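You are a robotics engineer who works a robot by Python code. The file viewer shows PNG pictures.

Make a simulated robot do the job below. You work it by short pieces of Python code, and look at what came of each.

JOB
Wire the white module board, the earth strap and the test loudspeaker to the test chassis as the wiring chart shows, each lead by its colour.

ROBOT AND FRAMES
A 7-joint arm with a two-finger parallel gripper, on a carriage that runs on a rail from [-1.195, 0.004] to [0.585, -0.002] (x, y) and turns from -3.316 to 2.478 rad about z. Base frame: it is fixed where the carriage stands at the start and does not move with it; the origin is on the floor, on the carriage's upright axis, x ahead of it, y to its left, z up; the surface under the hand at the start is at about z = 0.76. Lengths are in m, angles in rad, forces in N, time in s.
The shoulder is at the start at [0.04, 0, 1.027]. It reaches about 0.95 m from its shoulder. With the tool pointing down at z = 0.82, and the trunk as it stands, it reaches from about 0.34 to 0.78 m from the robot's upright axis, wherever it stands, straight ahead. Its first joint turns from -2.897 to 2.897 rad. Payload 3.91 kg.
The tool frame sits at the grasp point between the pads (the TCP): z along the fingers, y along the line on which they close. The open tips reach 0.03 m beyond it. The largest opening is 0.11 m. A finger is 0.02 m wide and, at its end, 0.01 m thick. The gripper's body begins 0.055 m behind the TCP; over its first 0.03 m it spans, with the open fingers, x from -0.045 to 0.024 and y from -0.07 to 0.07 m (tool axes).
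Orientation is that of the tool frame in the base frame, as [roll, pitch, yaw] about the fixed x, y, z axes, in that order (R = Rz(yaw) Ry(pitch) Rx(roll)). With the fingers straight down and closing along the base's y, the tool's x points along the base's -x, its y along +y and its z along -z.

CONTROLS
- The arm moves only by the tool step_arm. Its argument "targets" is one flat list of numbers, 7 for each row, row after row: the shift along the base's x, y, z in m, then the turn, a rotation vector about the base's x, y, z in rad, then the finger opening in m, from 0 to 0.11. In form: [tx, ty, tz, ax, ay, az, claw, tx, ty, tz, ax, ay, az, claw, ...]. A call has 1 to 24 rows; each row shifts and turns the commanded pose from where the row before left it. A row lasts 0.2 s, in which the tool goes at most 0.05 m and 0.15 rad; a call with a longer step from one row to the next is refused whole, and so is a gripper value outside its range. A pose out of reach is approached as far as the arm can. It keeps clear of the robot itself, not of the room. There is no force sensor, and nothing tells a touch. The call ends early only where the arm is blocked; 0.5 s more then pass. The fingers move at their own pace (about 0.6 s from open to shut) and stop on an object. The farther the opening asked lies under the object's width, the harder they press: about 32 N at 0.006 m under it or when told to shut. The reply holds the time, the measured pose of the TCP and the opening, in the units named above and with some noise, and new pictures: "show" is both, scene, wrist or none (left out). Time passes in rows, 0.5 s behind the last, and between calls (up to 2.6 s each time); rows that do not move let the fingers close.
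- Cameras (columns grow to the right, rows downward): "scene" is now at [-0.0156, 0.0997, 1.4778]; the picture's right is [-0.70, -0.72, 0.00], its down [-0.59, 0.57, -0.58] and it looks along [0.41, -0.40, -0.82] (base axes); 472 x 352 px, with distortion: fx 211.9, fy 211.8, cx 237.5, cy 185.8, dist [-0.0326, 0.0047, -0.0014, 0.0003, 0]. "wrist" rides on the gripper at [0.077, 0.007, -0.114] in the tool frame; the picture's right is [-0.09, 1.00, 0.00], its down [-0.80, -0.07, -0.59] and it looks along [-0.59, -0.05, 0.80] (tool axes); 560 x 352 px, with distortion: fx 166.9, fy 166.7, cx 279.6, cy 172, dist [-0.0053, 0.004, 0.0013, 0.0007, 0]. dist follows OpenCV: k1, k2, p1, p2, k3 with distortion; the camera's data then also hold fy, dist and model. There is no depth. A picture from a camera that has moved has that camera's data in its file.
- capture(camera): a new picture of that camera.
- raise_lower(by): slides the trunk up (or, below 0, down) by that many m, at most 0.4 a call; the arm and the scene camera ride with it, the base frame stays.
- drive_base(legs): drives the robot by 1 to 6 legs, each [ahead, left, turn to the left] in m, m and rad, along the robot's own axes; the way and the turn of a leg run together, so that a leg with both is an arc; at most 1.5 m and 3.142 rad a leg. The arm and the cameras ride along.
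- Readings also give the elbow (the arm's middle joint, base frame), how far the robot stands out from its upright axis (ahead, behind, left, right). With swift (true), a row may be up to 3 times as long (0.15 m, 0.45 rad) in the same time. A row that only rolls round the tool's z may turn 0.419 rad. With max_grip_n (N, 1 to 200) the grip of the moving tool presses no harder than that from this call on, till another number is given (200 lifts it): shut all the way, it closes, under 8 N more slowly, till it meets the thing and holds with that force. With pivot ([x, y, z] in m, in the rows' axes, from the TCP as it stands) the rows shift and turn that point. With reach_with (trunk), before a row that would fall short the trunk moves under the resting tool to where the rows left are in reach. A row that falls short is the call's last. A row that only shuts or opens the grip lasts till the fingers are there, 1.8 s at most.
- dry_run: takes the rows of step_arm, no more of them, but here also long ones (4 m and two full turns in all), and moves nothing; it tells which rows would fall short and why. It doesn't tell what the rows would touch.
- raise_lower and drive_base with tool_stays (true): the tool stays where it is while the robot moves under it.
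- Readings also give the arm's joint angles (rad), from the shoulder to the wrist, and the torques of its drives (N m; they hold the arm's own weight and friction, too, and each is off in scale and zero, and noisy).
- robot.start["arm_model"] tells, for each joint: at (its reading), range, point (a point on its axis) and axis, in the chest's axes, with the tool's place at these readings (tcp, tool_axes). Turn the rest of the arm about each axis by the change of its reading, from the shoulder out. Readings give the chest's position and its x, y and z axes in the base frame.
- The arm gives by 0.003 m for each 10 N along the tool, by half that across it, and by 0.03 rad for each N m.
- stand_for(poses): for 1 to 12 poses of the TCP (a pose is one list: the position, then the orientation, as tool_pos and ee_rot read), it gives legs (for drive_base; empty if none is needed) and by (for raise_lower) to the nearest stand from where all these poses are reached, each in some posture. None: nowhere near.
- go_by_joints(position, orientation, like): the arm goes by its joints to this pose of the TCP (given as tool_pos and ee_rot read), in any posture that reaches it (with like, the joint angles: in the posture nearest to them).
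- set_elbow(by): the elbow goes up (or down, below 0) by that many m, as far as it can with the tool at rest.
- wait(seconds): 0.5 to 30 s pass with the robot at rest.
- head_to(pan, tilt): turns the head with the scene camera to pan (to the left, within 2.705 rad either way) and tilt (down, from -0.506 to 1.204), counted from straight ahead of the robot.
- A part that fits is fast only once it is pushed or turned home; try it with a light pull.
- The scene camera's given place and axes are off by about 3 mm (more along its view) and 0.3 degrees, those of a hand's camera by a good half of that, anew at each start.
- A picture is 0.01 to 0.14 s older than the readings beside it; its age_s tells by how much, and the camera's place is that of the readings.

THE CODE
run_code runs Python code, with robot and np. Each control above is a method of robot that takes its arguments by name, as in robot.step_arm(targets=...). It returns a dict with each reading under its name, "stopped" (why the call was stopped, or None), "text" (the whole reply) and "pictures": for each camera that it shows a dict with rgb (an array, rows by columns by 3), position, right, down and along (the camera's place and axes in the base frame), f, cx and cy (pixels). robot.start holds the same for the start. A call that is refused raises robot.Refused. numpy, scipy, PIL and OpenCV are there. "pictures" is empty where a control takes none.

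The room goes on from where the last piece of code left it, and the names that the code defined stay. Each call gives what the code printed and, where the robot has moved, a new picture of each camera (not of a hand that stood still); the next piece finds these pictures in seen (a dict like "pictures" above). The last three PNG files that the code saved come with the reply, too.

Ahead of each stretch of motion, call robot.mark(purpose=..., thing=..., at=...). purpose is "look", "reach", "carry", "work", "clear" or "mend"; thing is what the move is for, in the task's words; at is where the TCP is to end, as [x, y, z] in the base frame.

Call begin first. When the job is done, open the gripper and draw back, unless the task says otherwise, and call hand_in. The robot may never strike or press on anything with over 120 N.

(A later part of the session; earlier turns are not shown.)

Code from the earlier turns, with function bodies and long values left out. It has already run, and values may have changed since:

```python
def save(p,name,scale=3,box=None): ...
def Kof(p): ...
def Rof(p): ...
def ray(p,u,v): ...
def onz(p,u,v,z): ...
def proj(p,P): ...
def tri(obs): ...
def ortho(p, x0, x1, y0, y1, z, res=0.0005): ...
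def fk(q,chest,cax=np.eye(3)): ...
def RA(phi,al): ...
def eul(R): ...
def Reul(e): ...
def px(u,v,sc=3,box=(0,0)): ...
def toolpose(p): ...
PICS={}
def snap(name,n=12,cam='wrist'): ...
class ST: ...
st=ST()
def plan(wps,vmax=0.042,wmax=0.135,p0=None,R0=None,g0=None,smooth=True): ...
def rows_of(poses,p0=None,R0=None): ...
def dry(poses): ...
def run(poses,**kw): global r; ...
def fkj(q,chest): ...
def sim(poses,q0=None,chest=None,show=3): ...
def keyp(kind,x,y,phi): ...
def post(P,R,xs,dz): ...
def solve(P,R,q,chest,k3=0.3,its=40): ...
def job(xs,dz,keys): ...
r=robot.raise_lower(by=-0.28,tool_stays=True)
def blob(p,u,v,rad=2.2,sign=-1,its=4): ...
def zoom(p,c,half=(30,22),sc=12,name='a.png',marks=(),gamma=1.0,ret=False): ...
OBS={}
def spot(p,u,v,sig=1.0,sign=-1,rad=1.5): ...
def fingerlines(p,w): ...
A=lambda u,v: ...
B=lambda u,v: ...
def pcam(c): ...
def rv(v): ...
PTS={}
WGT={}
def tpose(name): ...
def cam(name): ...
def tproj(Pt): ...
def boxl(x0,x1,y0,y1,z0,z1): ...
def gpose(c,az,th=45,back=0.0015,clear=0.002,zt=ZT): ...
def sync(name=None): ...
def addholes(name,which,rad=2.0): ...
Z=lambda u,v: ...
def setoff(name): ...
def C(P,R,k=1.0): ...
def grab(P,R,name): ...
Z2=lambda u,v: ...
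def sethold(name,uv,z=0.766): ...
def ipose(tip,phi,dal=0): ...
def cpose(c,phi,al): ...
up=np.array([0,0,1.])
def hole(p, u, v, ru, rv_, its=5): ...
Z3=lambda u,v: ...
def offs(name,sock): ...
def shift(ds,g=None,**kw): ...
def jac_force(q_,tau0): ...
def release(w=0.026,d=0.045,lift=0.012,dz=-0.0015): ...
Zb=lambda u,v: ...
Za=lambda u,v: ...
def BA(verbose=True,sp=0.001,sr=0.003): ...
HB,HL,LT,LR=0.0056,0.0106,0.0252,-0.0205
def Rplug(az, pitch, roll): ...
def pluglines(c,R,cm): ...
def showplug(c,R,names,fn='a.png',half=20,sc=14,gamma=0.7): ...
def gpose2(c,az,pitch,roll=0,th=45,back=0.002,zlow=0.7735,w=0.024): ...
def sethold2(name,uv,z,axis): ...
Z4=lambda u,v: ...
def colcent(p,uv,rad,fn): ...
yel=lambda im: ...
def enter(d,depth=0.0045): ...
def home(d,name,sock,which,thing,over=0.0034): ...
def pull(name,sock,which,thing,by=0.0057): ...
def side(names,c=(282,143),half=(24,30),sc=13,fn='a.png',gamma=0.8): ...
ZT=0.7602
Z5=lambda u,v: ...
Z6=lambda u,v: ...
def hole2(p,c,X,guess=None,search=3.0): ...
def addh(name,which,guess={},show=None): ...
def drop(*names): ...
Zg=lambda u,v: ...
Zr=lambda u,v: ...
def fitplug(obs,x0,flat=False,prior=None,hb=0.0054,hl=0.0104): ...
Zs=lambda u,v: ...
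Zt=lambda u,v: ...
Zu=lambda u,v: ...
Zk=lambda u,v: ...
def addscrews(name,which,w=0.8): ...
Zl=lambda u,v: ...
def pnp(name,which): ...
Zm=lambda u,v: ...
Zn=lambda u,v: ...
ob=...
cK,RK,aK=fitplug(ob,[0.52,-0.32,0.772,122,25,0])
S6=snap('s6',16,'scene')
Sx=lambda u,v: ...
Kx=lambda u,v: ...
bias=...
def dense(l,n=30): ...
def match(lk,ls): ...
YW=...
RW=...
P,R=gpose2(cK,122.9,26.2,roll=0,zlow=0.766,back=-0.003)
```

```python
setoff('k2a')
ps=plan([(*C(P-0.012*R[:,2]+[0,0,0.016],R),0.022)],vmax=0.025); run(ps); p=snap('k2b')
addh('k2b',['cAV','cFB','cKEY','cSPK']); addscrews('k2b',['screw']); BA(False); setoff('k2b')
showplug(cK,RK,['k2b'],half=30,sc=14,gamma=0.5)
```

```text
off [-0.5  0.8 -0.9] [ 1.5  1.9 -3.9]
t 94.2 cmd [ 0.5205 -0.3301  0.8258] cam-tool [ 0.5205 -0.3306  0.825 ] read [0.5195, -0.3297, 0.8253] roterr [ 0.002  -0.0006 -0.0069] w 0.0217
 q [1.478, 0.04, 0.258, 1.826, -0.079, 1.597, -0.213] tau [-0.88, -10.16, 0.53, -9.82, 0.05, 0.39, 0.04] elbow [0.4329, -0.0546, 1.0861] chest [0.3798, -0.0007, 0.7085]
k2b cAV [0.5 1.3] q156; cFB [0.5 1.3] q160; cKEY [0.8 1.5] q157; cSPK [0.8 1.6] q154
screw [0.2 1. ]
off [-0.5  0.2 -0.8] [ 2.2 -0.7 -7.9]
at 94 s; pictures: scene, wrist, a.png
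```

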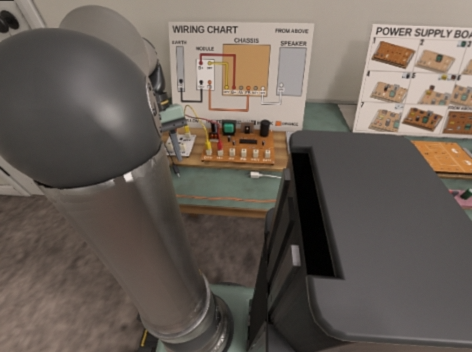

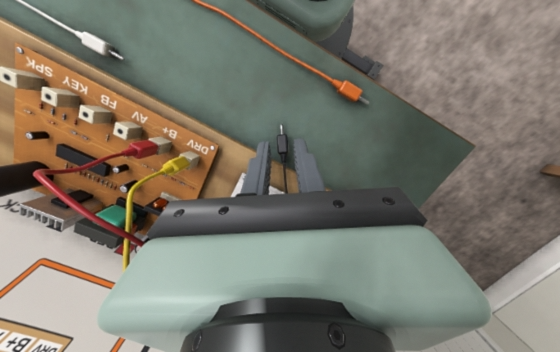

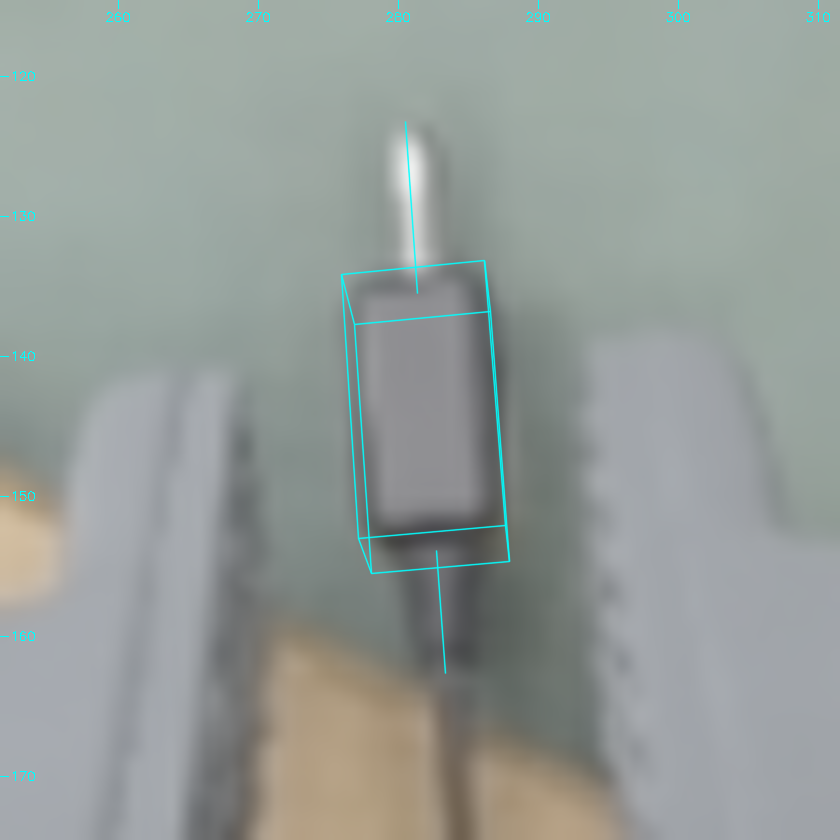

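```python
ob['k2b']=[('tip',(280.6,123.5)),('rel',(283.4,162.8)),('flt',(276.3,134.4)),('frt',(286,133.6)),('blt',(277.5,153)),('brt',(287.3,152.3))]
cK,RK,aK=fitplug(ob,[0.515,-0.321,0.772,123,26,0],prior=lambda c,R:[((c+R[:,0]*LT)[2]-0.7609)/0.0004])
P,R=gpose2(cK,aK[0],aK[1],roll=0,zlow=0.766,back=-0.003)
p=grab(P,R,'k2c'); addh('k2c',['cAV','cFB','cKEY']); addscrews('k2c',['screw']); BA(False); setoff('k2c')
showplug(cK,RK,['k2c'],half=28,sc=16,gamma=0.5); print(proj(cam('k2c'),cK+RK[:,0]*LT)); zoom(p,(282,148),(28,28),16,'b.png',gamma=0.5)
```

```text
plug [ 0.515  -0.3215  0.7719] az,pitch,roll [122.8  26.   -1.4] sd [0.3 0.2 0.5 0.7 1.2 3.7] cost 2.3 tip [ 0.5027 -0.3024  0.7609] lowest corner 0.7621
t 95.7 cmd [ 0.5186 -0.3265  0.7984] cam-tool [ 0.518  -0.3265  0.7974] read [0.5191, -0.3264, 0.7978] roterr [ 0.      0.0052 -0.0074] w 0.011
 q [1.468, 0.049, 0.253, 1.894, -0.089, 1.527, -0.199] tau [-0.75, -9.31, 0.34, -9.88, 0.06, 0.48, 0.07] elbow [0.4342, -0.0528, 1.0862] chest [0.3798, -0.0008, 0.7085]
k2c cAV [ 0.2 -0.4] q163; cFB [ 0.4 -0.3] q164; cKEY [ 0.6 -0.3] q147
screw [-0.5 -1.1]
off [-0.3 -0.2 -0.7] [-0.2  5.7 -7.6]
[[280.4069 128.1293]]
b.png box (254, 120) sc 16
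at 96 s; pictures: scene, wrist, a.png, b.png
```

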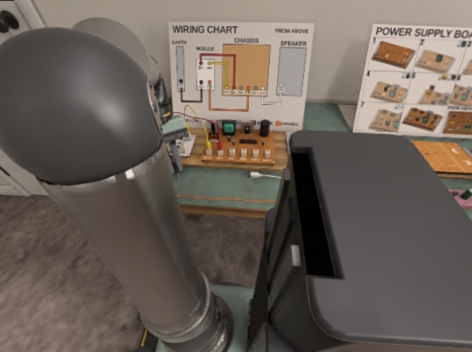

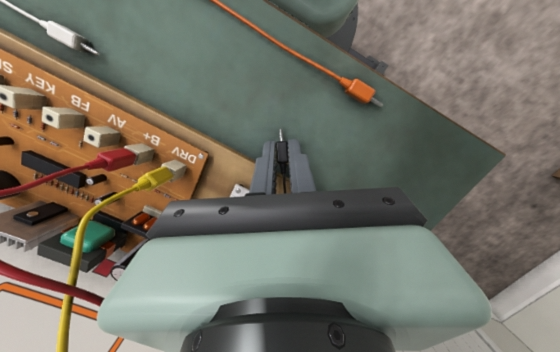

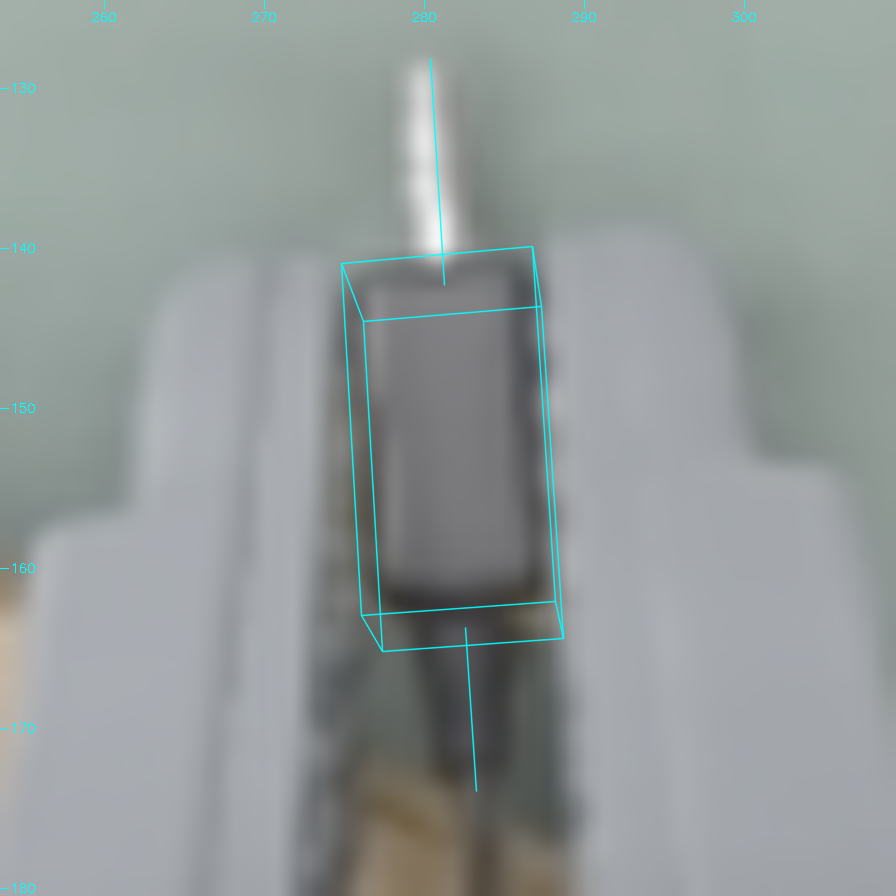

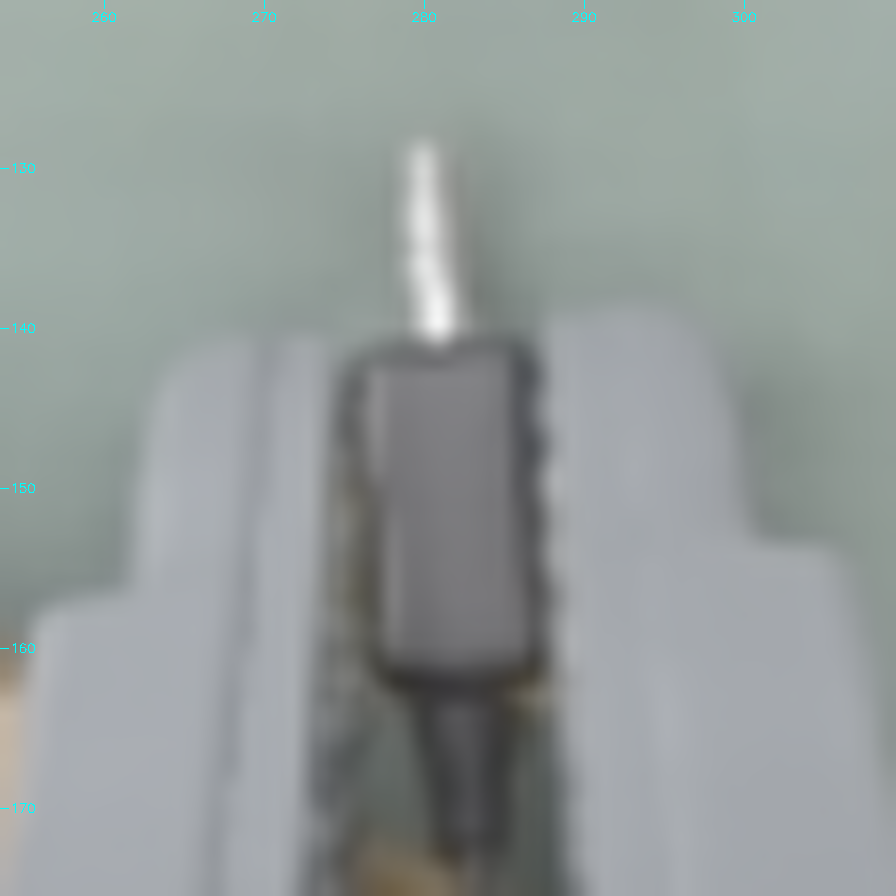

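```python
tipz=(cK+RK[:,0]*LT)[2]; sethold2('k2c',(280.4,128.3),tipz,RK[:,0])
S=PTS['mGND']
wps=[(*cpose([0.521,-0.324,0.80],118,8),0),(*cpose([0.536,-0.345,0.832],104,-25),0),(*cpose([0.546,-0.384,0.837],96,-43),0),(*ipose(S+0.007*up,95),0)]
ps=plan(wps,vmax=0.02,wmax=0.11); sim(ps,show=6); dry(ps)
robot.mark(purpose="carry",thing="black lead to module GND",at=list(map(float,ipose(S-0.0145*up,95)[0])))
run(ps); p=snap('k2d'); zoom(p,(260,125),(130,70),5,'a.png',gamma=0.8)
addh('k2d',['mGND','mFB','cAV','cFB'],show='b.png'); addscrews('k2d',['screw']); BA(False); d=offs('k2d','mGND'); setoff('k2d'); side(['k2c','k2d'],gamma=0.6,fn='c.png')
```

```text
hold {'tip': array([0.015 , 0.0003, 0.0442]), 'ax': array([0.7061, 0.    , 0.7082]), 'uv': array([280.4, 128.3]), 'th': np.float64(45.08548011093419)} relief px [[283.4057 174.144 ]]
0 [ 1.47 -0.01  0.23  1.9  -0.05  1.49 -0.2 ] dq 0.06 wrist [ 0.54 -0.37  1.01] elb [ 0.43 -0.03  1.09]
6 [ 1.45 -0.32  0.17  2.08  0.05  1.04 -0.02] dq 0.09 wrist [ 0.51 -0.26  1.05] elb [0.42 0.08 1.08]
11 [ 1.59 -0.38  0.36  2.27 -0.14  0.48  0.38] dq 0.11 wrist [ 0.53 -0.23  0.99] elb [0.43 0.11 1.07]
dry 12 every row is in reach
t 98.6 cmd [ 0.5463 -0.374   0.8476] cam-tool [ 0.5452 -0.3743  0.845 ] read [0.545, -0.3748, 0.8456] roterr [ 0.0014 -0.0074 -0.0024] w 0.011
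 q [1.752, -0.412, 0.471, 2.274, 0.049, 0.468, 0.208] tau [-0.87, -3.26, -1.75, -11.48, 0.04, -0.72, 0.06] elbow [0.4575, 0.1147, 1.0685] chest [0.3789, -0.0003, 0.7096]
a.png box (130, 55) sc 5
k2d mGND [-1.   0.7] q61; mFB [-0.6  0.7] q107; cAV [0.3 0.9] q74; cFB [0.1 0.9] q65
screw [-1.3  0.5]
tip-socket mm [0.05 0.4  4.1 ] along view -0.4 lateral 0.12 axis [ 0.008   0.0016 -1.    ]
off [-0.3  0.3 -2.8] [ 1.6 -8.  -2.6]
at 99 s; pictures: scene, wrist, a.png, b.png, c.png
```

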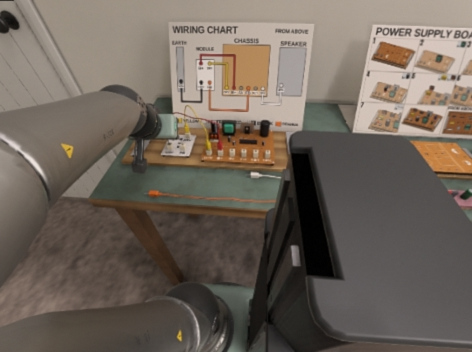

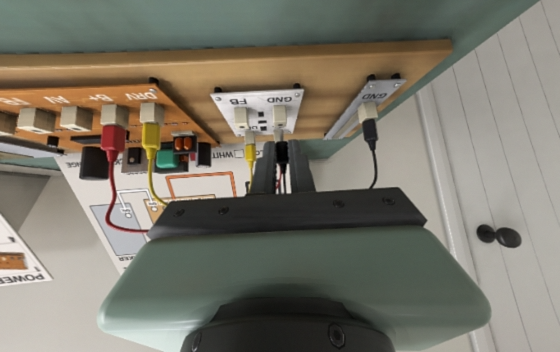

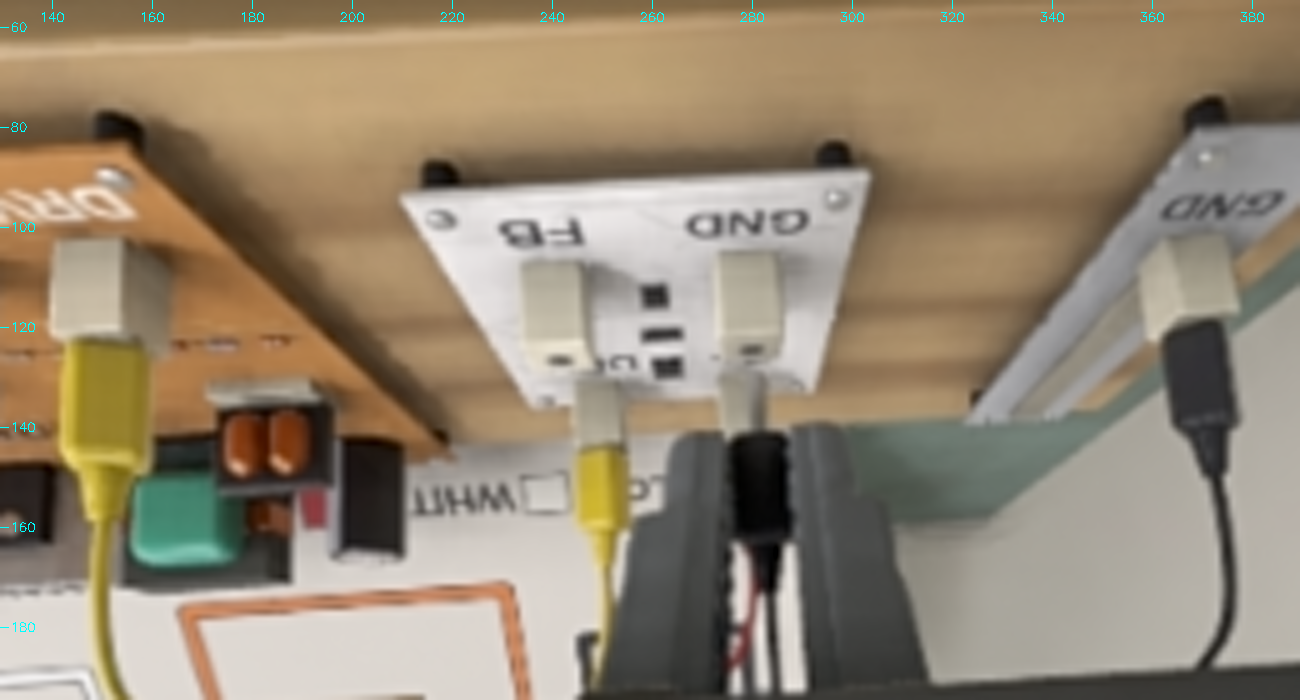

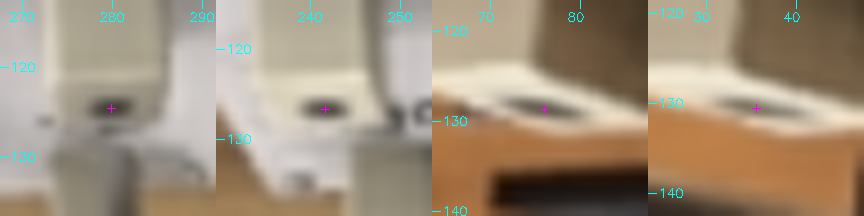

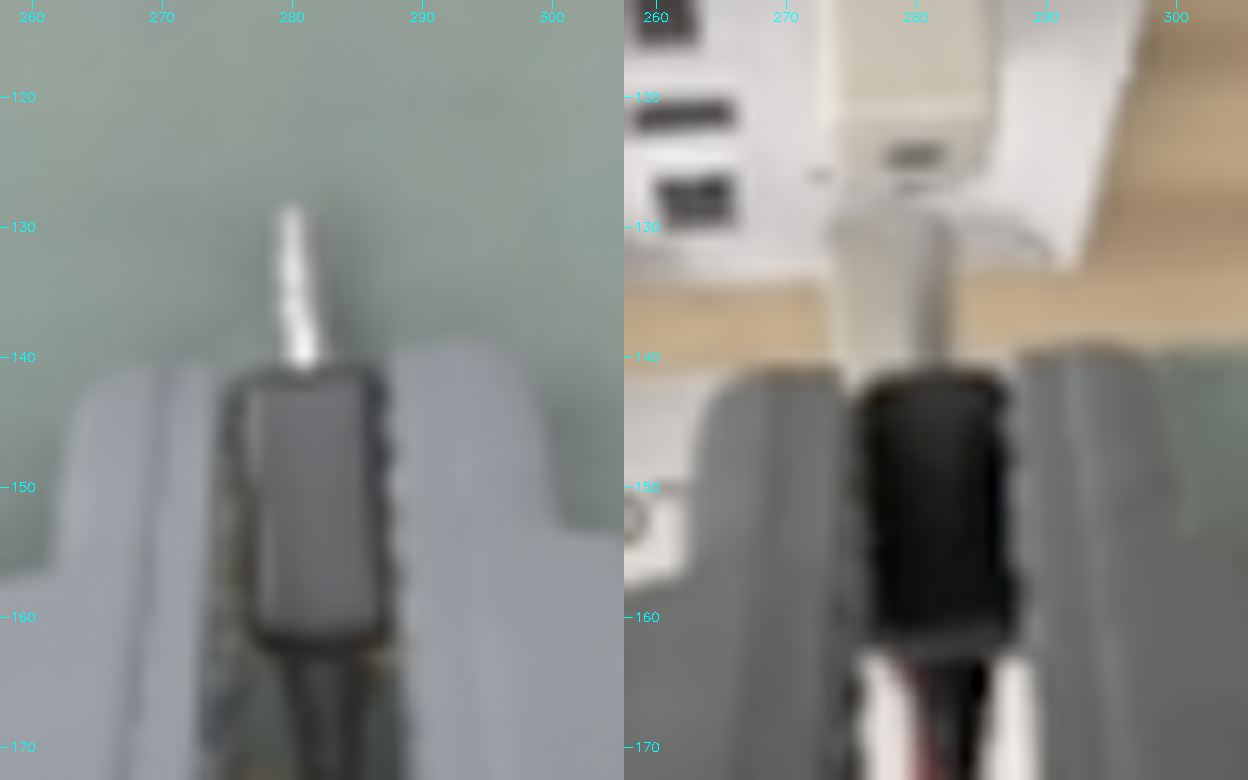

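```python
tau0=r['joint torques']
robot.mark(purpose="work",thing="press black plug into module GND",at=list(map(float,ipose(PTS['mGND']-0.0145*up,95)[0])))
W_=['mFB','screw','cAV']
enter(d,0.0052); p=snap('k2e'); pnp('k2e',W_); d=offs('k2e','mGND'); print('F',jac_force(r,tau0)); setoff('k2e'); side(['k2d','k2e'],gamma=0.6)
```

```text
t 99.8 cmd [ 0.5463 -0.3744  0.8383] cam-tool [ 0.546  -0.3739  0.8371] read [0.5462, -0.3759, 0.8379] roterr [ 0.0015 -0.0089 -0.0002] w 0.011
 q [1.756, -0.405, 0.48, 2.292, 0.044, 0.443, 0.216] tau [-0.92, -2.69, -2.12, -9.8, 0.15, -0.58, 0.01] elbow [0.4598, 0.1091, 1.0737] chest [0.3789, -0.0002, 0.7096]
k2e mFB [0.2 0.1] q84; cAV [1. 0.] q65
screw [-0.5 -0.2]
tip-socket mm [ 0.05  0.47 -3.47] along view -0.46 lateral 0.06 axis [ 0.0084  0.0015 -1.    ]
F [ 1.0239 -1.257   2.2122]
off [-0.3  0.8 -1.1] [ 1.5 -8.4 -1.5]
at 100 s; pictures: scene, wrist, a.png
```

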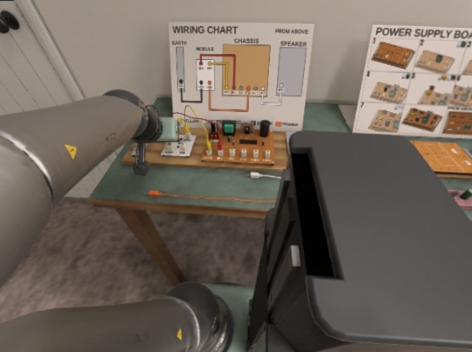

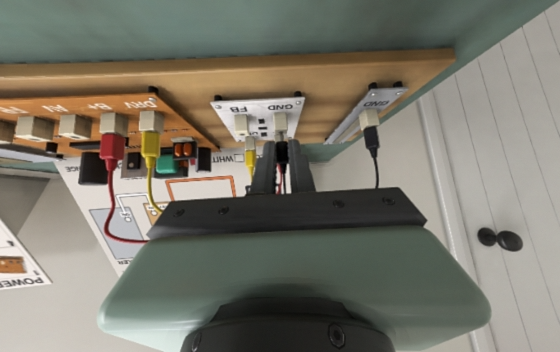

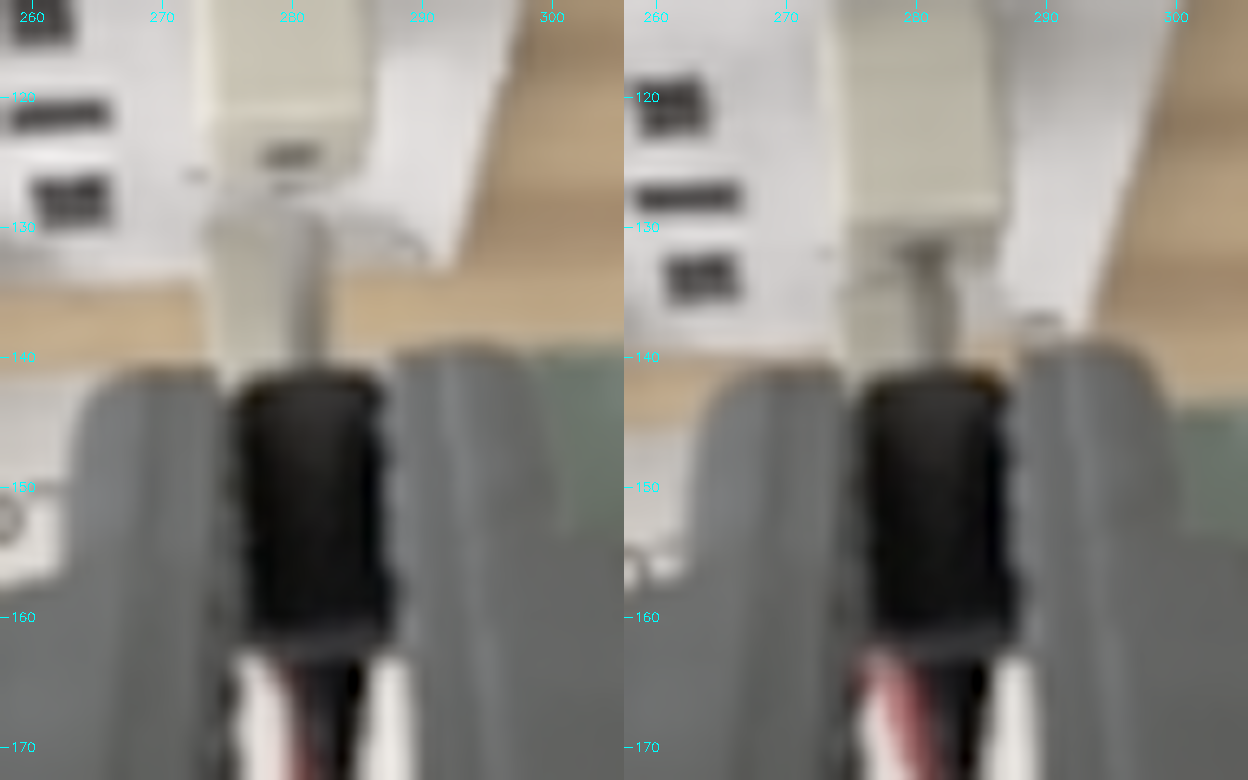

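```python
d,F=home(d,'k2f','mGND',W_,'',over=0.0035)
if d[2]<-0.0134:
    pull('k2g','mGND',W_,'black plug in module GND',by=0.006); side(['k2f','k2g'],gamma=0.6)
else: side(['k2e','k2f'],gamma=0.6)
```

```text
t 100.8 cmd [ 0.5463 -0.3744  0.8238] cam-tool [ 0.5462 -0.373   0.8267] read [0.5455, -0.3735, 0.8271] roterr [-0.0085 -0.0084  0.0002] w 0.011
 q [1.765, -0.4, 0.496, 2.321, 0.033, 0.4, 0.23] tau [-0.49, 0.56, -0.02, -3.23, 0.25, 1.11, 0.11] elbow [0.4596, 0.1095, 1.072] chest [0.3788, 0.0, 0.7097]
k2f mFB [ 0.4 -0.2] q69; cAV [-0.2 -0.1] q16
screw [-0.5  0. ]
tip-socket mm [ -0.02   0.32 -13.76] along view -0.33 lateral -0.1 axis [ 0.0087 -0.0088 -0.9999]
F [ 1.0984 -4.8221 13.7633]
off [-0.4  1.1  2.9] [-8.8 -8.7  0.2]
t 101.5 cmd [ 0.5463 -0.3744  0.8298] cam-tool [ 0.5455 -0.3746  0.8274] read [0.5455, -0.3739, 0.8273] roterr [ 0.0031 -0.008  -0.0008] w 0.011
 q [1.761, -0.396, 0.49, 2.313, 0.035, 0.415, 0.227] tau [-0.99, -3.32, -2.47, -11.9, 0.11, -0.78, 0.01] elbow [0.4563, 0.1077, 1.0749] chest [0.379, -0.0004, 0.7093]
k2g mFB [-0.2  0.7] q69; cAV [0.2 0.8] q18
screw [-0.7  1.3]
tip-socket mm [ -0.18  -0.14 -13.83] along view 0.13 lateral -0.31 axis [ 0.0082  0.0031 -1.    ]
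F [ 0.5329  0.5599 -0.7045]
off [-0.5  0.1 -2.9] [ 3.1 -8.2 -1.5]
at 102 s; pictures: scene, wrist, a.png
```

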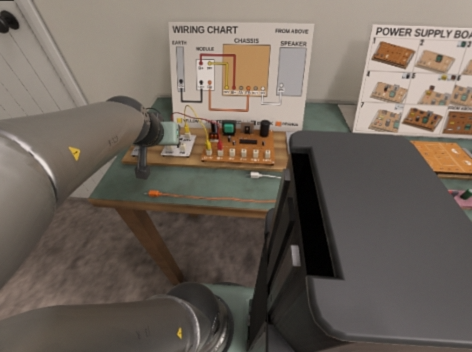

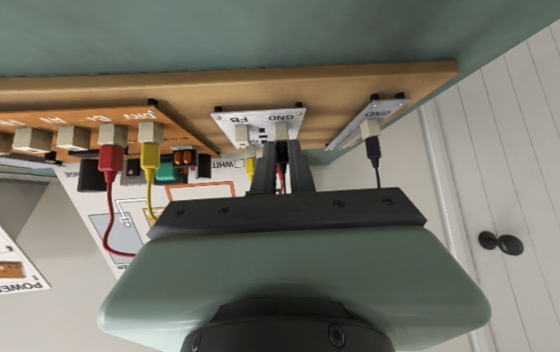

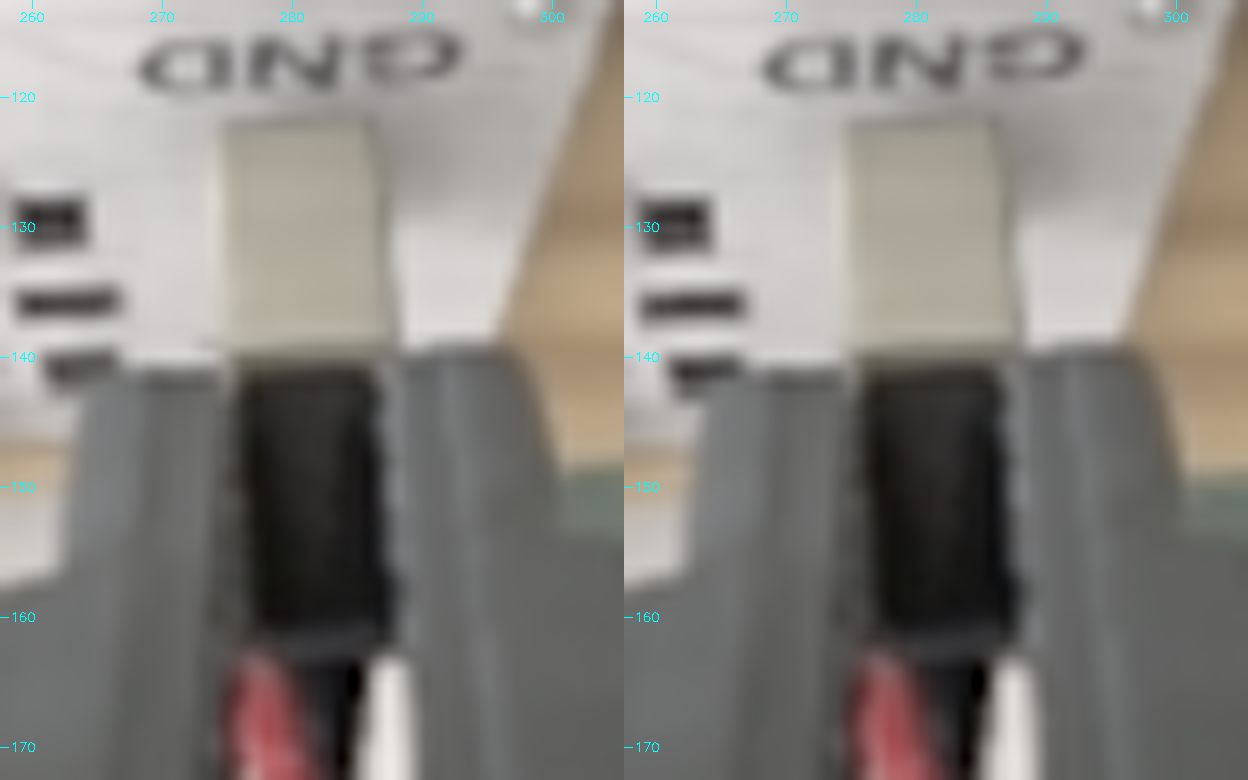

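```python
robot.mark(purpose="work",thing="press black plug fully home in module GND",at=list(map(float,ipose(PTS['mGND']-0.0115*up,95)[0])))
p0=st.p.copy();R0=st.R.copy()
ps=[(p0-[0,0,0.001],R0,0.016),(p0+[0,0,0.0017],R0,0.016),(p0+[0,0,0.0017],R0,0.016),(p0+[0,0,0.0017],R0,0.0)]
run(ps); snap('k2h'); pnp('k2h',W_); offs('k2h','mGND'); print('F',jac_force(r,tau0))
shift([[0,0,-0.003],[0,0,-0.002]]); snap('k2i'); pnp('k2i',W_); offs('k2i','mGND'); print('F',jac_force(r,tau0)); setoff('k2i')
side(['k2g','k2h','k2i'],gamma=0.6,sc=11,half=(22,30))
```

```text
t 102.8 cmd [ 0.5463 -0.3744  0.8315] cam-tool [ 0.5465 -0.3741  0.8313] read [0.5465, -0.3748, 0.8304] roterr [0.0043 0.001  0.001 ] w 0.011
 q [1.766, -0.4, 0.497, 2.304, 0.026, 0.428, 0.23] tau [-0.6, -2.95, -1.97, -11.34, 0.08, -0.84, 0.04] elbow [0.4622, 0.1083, 1.0707] chest [0.3789, -0.0003, 0.7095]
k2h mFB [0.3 1.4] q82; cAV [1.1 1.8] q34
screw [0.  1.6]
tip-socket mm [  0.08   0.6  -10.58] along view -0.59 lateral 0.13 axis [-0.0001  0.0045 -1.    ]
F [0.3471 1.0676 0.5748]
t 103.4 cmd [ 0.5463 -0.3744  0.8265] cam-tool [ 0.5462 -0.3738  0.83  ] read [0.5465, -0.3744, 0.83] roterr [-0.007  -0.001  -0.0007] w 0.011
 q [1.768, -0.401, 0.501, 2.313, 0.024, 0.412, 0.236] tau [-0.63, 0.16, -0.36, -4.22, 0.2, 0.82, 0.08] elbow [0.4623, 0.1102, 1.0733] chest [0.3788, 0.0, 0.7098]
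k2i mFB [-0.1  0.4] q77; cAV [0.  0.2] q32
screw [-0.3  0.2]
tip-socket mm [  0.07   0.01 -10.89] along view -0.01 lateral 0.08 axis [ 0.0003 -0.0069 -1.    ]
F [ 0.9738 -3.9778 12.2061]
off [0.1 0.7 3.3] [-6.9 -0.3 -0.7]
at 103 s; pictures: scene, wrist, a.png
```

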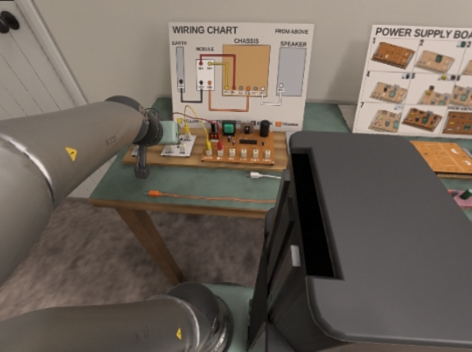

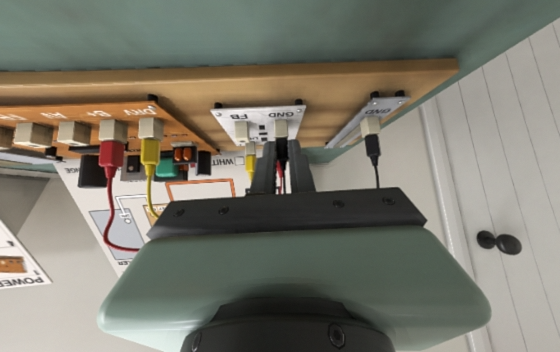

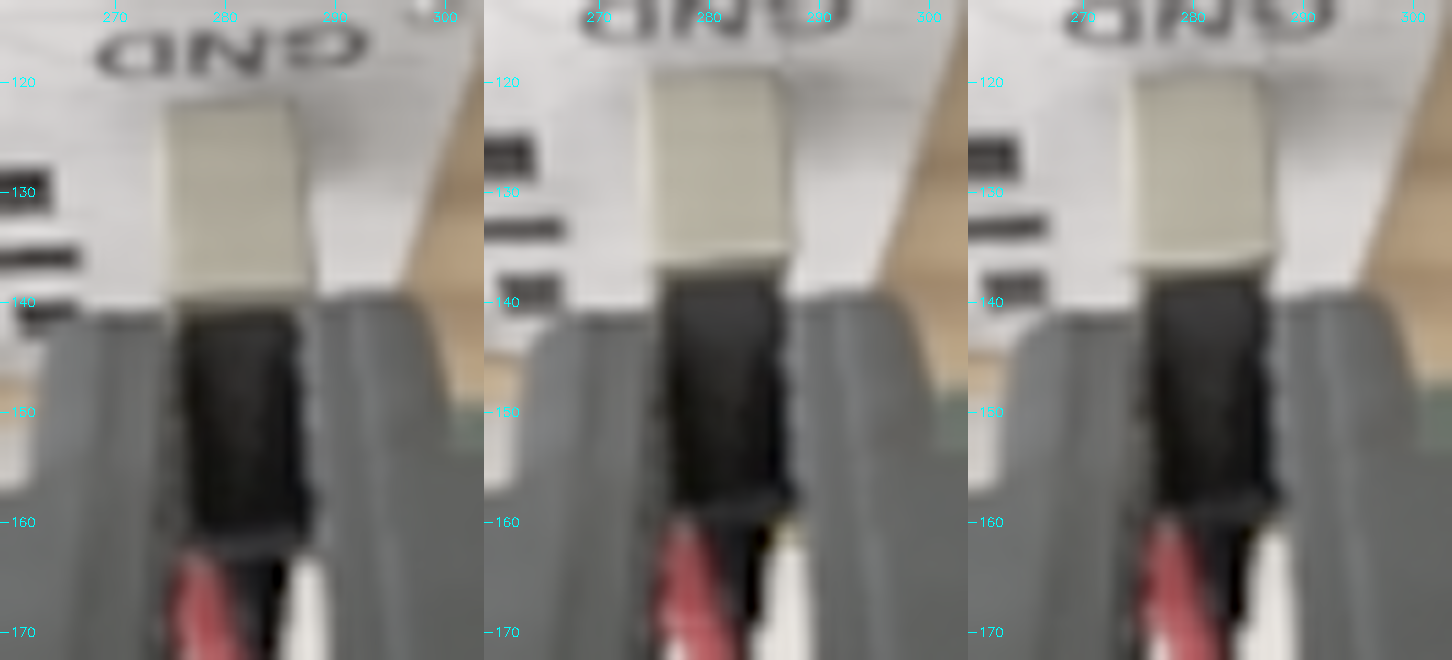

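```python
pull('k2j','mGND',W_,'black plug in module GND',by=0.0066); side(['k2i','k2j'],gamma=0.6)
ob={'k2a':[('tip',Zn(1101,408)),('rel',Zn(912,297))],'y2a':[('tip',Zb(402,438)),('rel',Zb(358,568))],'y2b':[('tip',px(234,91,8,(175,75))),('rel',px(141,396,8,(175,75)))]}
cO,RO,aO=fitplug(ob,[0.549,-0.24,0.766,0,0,0],flat=True); showplug(cO,RO,['k2a','k2c','y2b'],'b.png',half=26,sc=10)
```

```text
t 104.0 cmd [ 0.5463 -0.3744  0.8331] cam-tool [ 0.5478 -0.3742  0.8296] read [0.5465, -0.3748, 0.8303] roterr [ 0.0041  0.0006 -0.0004] w 0.011
 q [1.765, -0.4, 0.496, 2.304, 0.024, 0.428, 0.232] tau [-0.94, -3.48, -2.6, -12.66, 0.03, -1.02, -0.01] elbow [0.4576, 0.1093, 1.0751] chest [0.3789, -0.0004, 0.7093]
k2j mFB [ 1.5 -0.3] q79; cAV [ 2.1 -0.4] q35
screw [ 2.1 -0.2]
tip-socket mm [  0.17   0.28 -10.97] along view -0.26 lateral 0.2 axis [-0.0011  0.0041 -1.    ]
F [ 0.3266  1.7238 -1.6455]
off [ 0.3  0.5 -3.2] [ 4.1  1.1 -0.6]
plug [ 0.5494 -0.2405  0.7661] az,pitch,roll [0.8 0.  0. ] sd [0.3 0.3 0.1 0.7 0.1 0.1] cost 1.9 tip [ 0.5746 -0.2402  0.7661] lowest corner 0.7605
at 104 s; pictures: scene, wrist, a.png, b.png
```

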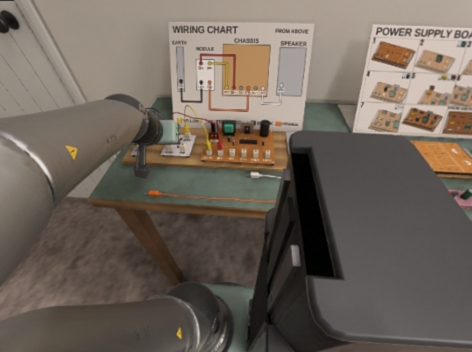

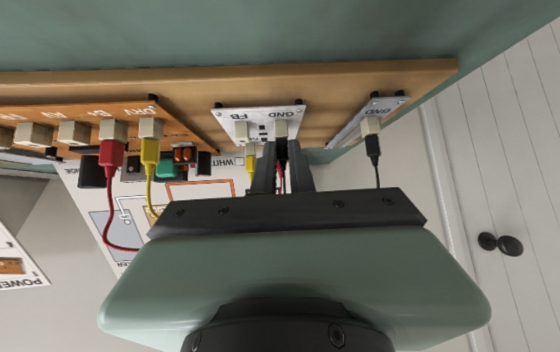

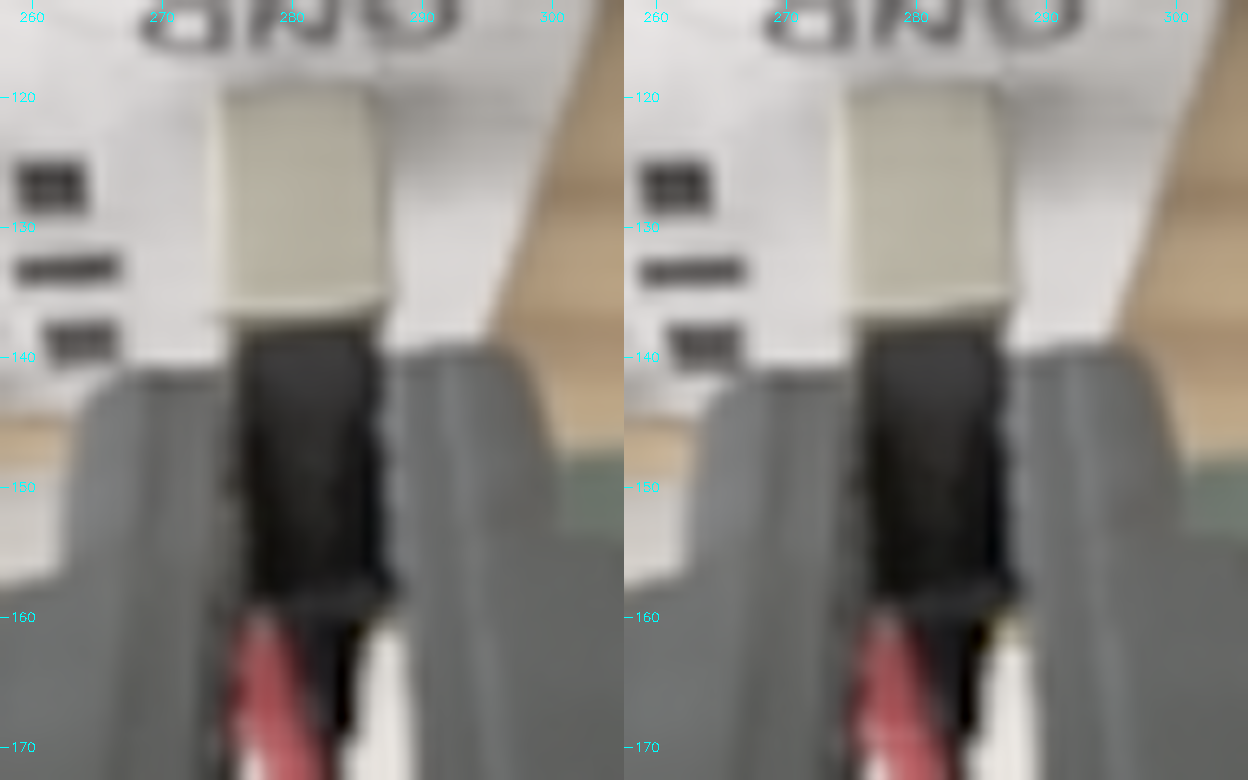

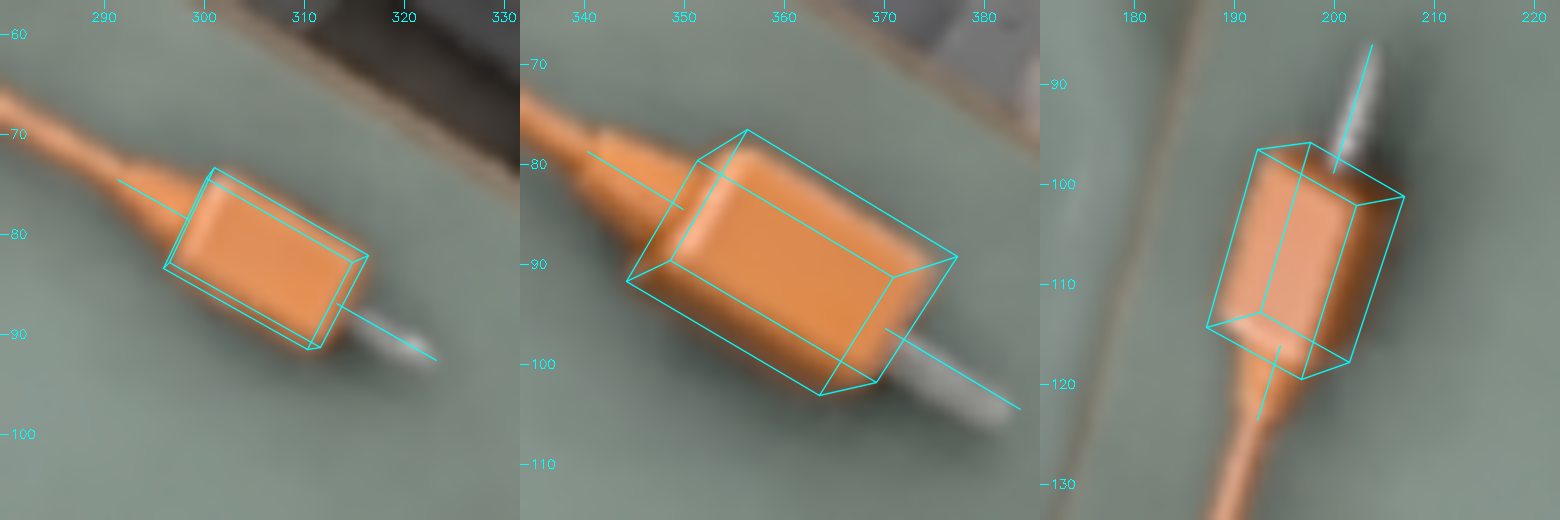

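```python
drop('k2e','k2f','k2g','k2h','k2i','k2j','k1f')
cO=np.array([0.5494,-0.2409,0.7661])
P,R=gpose(cO,0.6,clear=0.0024,back=0.002,zt=ZT)
rel,wa=release(w=0.024)
ps=rel+plan([wa,([0.545,-0.285,0.885],RA(55,-8),0.024),([0.535,-0.245,0.85],RA(8,36),0.024),(P+[-0.002,0,0.024],R,0.024,0.025)],p0=rel[-1][0],g0=0.024)
sim(ps,show=5); dry(ps)
robot.mark(purpose="clear",thing="black plug in module GND",at=list(map(float,wa[0])))
run(ps[:6]); snap('k2k')
robot.mark(purpose="reach",thing="orange lead, module-end plug",at=list(map(float,P)))
run(ps[6:]); p=snap('o1a')
zoom(PICS['k2k'],(260,125),(130,75),5,'a.png',gamma=0.8); zoom(p,(370,125),(130,85),5,'b.png',gamma=0.8)
```

```text
0 [ 1.77 -0.4   0.5   2.3   0.02  0.43  0.24] dq 0.01 wrist [ 0.53 -0.23  0.98] elb [0.46 0.11 1.07]
5 [ 1.75 -0.5   0.47  2.16  0.03  0.84  0.4 ] dq 0.13 wrist [ 0.55 -0.21  1.05] elb [0.46 0.15 1.06]
10 [ 1.81 -0.34  0.54  1.94  0.06  1.39  0.87] dq 0.09 wrist [ 0.56 -0.26  1.09] elb [0.46 0.09 1.08]
15 [ 1.79 -0.34  0.32  2.03  0.42  1.5   1.11] dq 0.08 wrist [ 0.48 -0.27  1.07] elb [0.45 0.09 1.08]
20 [ 1.83 -0.36  0.1   2.37  0.82  1.39  1.13] dq 0.12 wrist [ 0.39 -0.24  0.96] elb [0.45 0.09 1.08]
dry 21 every row is in reach
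t 105.6 cmd [ 0.5437 -0.3243  0.88  ] cam-tool [ 0.5431 -0.3221  0.8797] read [0.5435, -0.3237, 0.8798] roterr [ 0.0024 -0.001  -0.0071] w 0.0241
 q [1.806, -0.518, 0.506, 2.164, 0.084, 0.841, 0.356] tau [-0.32, -0.81, -2.76, -11.13, -0.02, -0.6, 0.06] elbow [0.4759, 0.1485, 1.0557] chest [0.379, -0.0003, 0.7096]
t 109.0 cmd [ 0.5313 -0.2411  0.8149] cam-tool [ 0.5319 -0.2408  0.8135] read [0.5302, -0.2421, 0.8131] roterr [ 0.0064 -0.0045 -0.0087] w 0.0241
 q [2.126, -0.382, 0.321, 2.37, 0.874, 1.48, 1.052] tau [-1.0, -2.34, -1.79, -10.01, 0.55, 0.55, 0.02] elbow [0.4859, 0.0836, 1.0762] chest [0.3777, -0.0001, 0.7092]
a.png box (130, 50) sc 5
b.png box (240, 40) sc 5
at 109 s; pictures: scene, wrist, a.png, b.png
```

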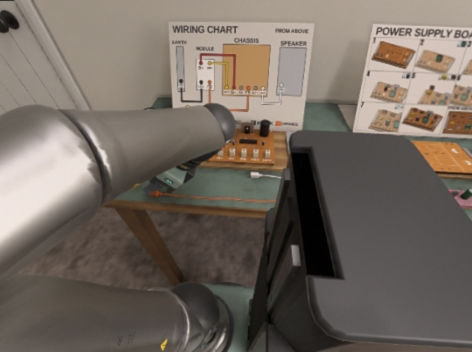

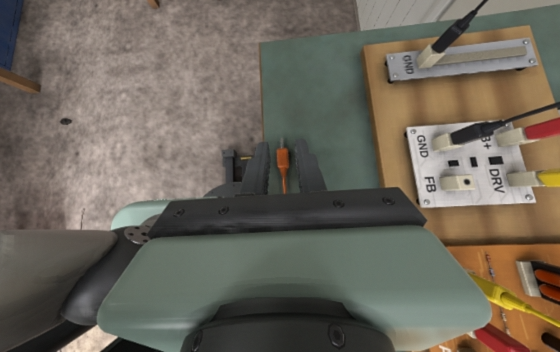

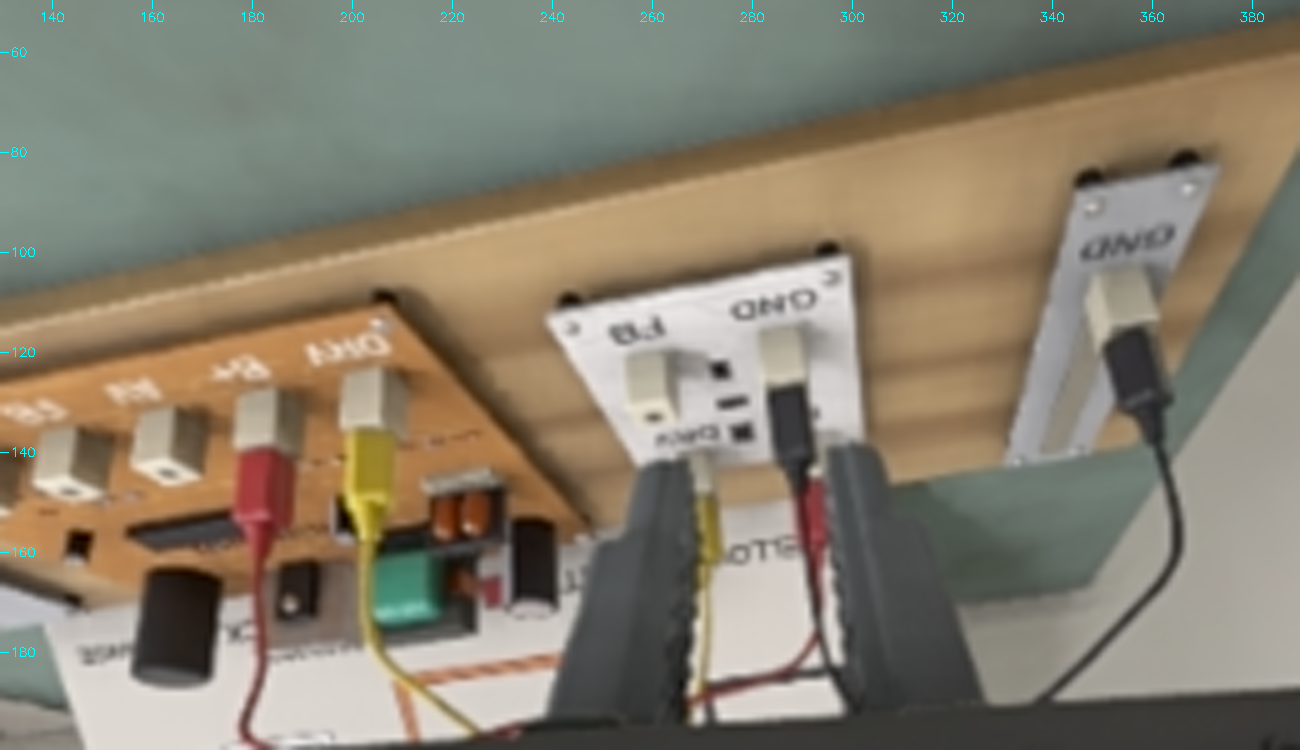

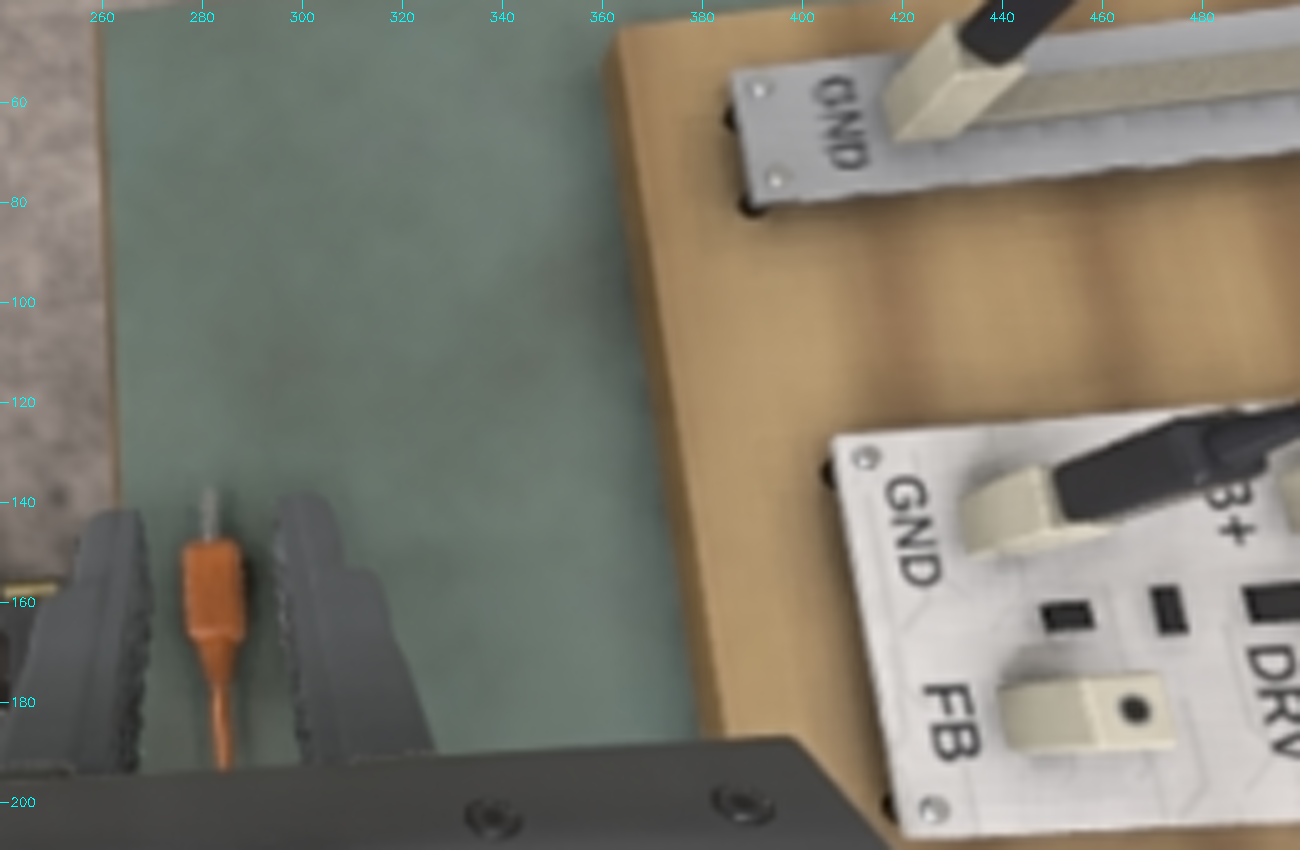

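```python
Zo=lambda u,v:px(u,v,5,(240,40))
addh('o1a',['mFB']); addscrews('o1a',['es1','es2']); OBS['o1a','t_or']=Zo(209,487); WGT['o1a','t_or']=0.5; OBS['o1a','bc']=Zo(619,30); WGT['o1a','bc']=0.8
BA(False); setoff('o1a')
ob={'k2a':[('tip',Zn(1101,408)),('rel',Zn(912,297))],'o1a':[('tip',Zo(209,487)),('rel',Zo(219,683)),('flt',Zo(184,543)),('frt',Zo(238,538)),('blt',Zo(190,641)),('brt',Zo(245,637))]}
cO,RO,aO=fitplug(ob,[0.549,-0.24,0.766,0,0,0],flat=True)
P,R=gpose(cO,aO[0],clear=0.0024,back=0.002,zt=ZT)
p=grab(P,R,'o1b'); addh('o1b',['mFB']); addscrews('o1b',['es1']); BA(False); setoff('o1b')
showplug(cO,RO,['o1b'],half=28,sc=16,gamma=0.6); print(proj(cam('o1b'),cO+RO[:,0]*LT)); zoom(p,(282,150),(28,28),16,'b.png',gamma=0.6)
```

```text
o1a mFB [-1.3 -0.1] q148
es1 [-1.1  0. ]
es2 [-1.8  0.1]
off [ 0.4  0.1 -0.9] [ 5.6 -4.7 -9. ]
plug [ 0.5495 -0.2404  0.7661] az,pitch,roll [-0.2 -0.   0. ] sd [0.2 0.2 0.1 0.7 0.1 0.1] cost 5.0 tip [ 0.5747 -0.2405  0.7661] lowest corner 0.7605
t 110.3 cmd [ 0.5329 -0.2404  0.7918] cam-tool [ 0.5323 -0.2402  0.7911] read [0.5323, -0.2404, 0.791] roterr [ 0.0005 -0.0009 -0.0016] w 0.011
 q [2.112, -0.363, 0.328, 2.419, 0.881, 1.412, 1.005] tau [-0.64, -2.89, -1.15, -9.3, 0.62, 0.45, 0.04] elbow [0.4799, 0.0828, 1.0751] chest [0.3777, -0.0001, 0.7092]
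o1b mFB [-1.3  1.8] q156
es1 [-0.7  0.9]
off [ 0.2 -0.4 -0.5] [ 0.1 -0.4 -0.5]
[[280.1324 130.3248]]
b.png box (254, 122) sc 16
at 110 s; pictures: scene, wrist, a.png, b.png
```

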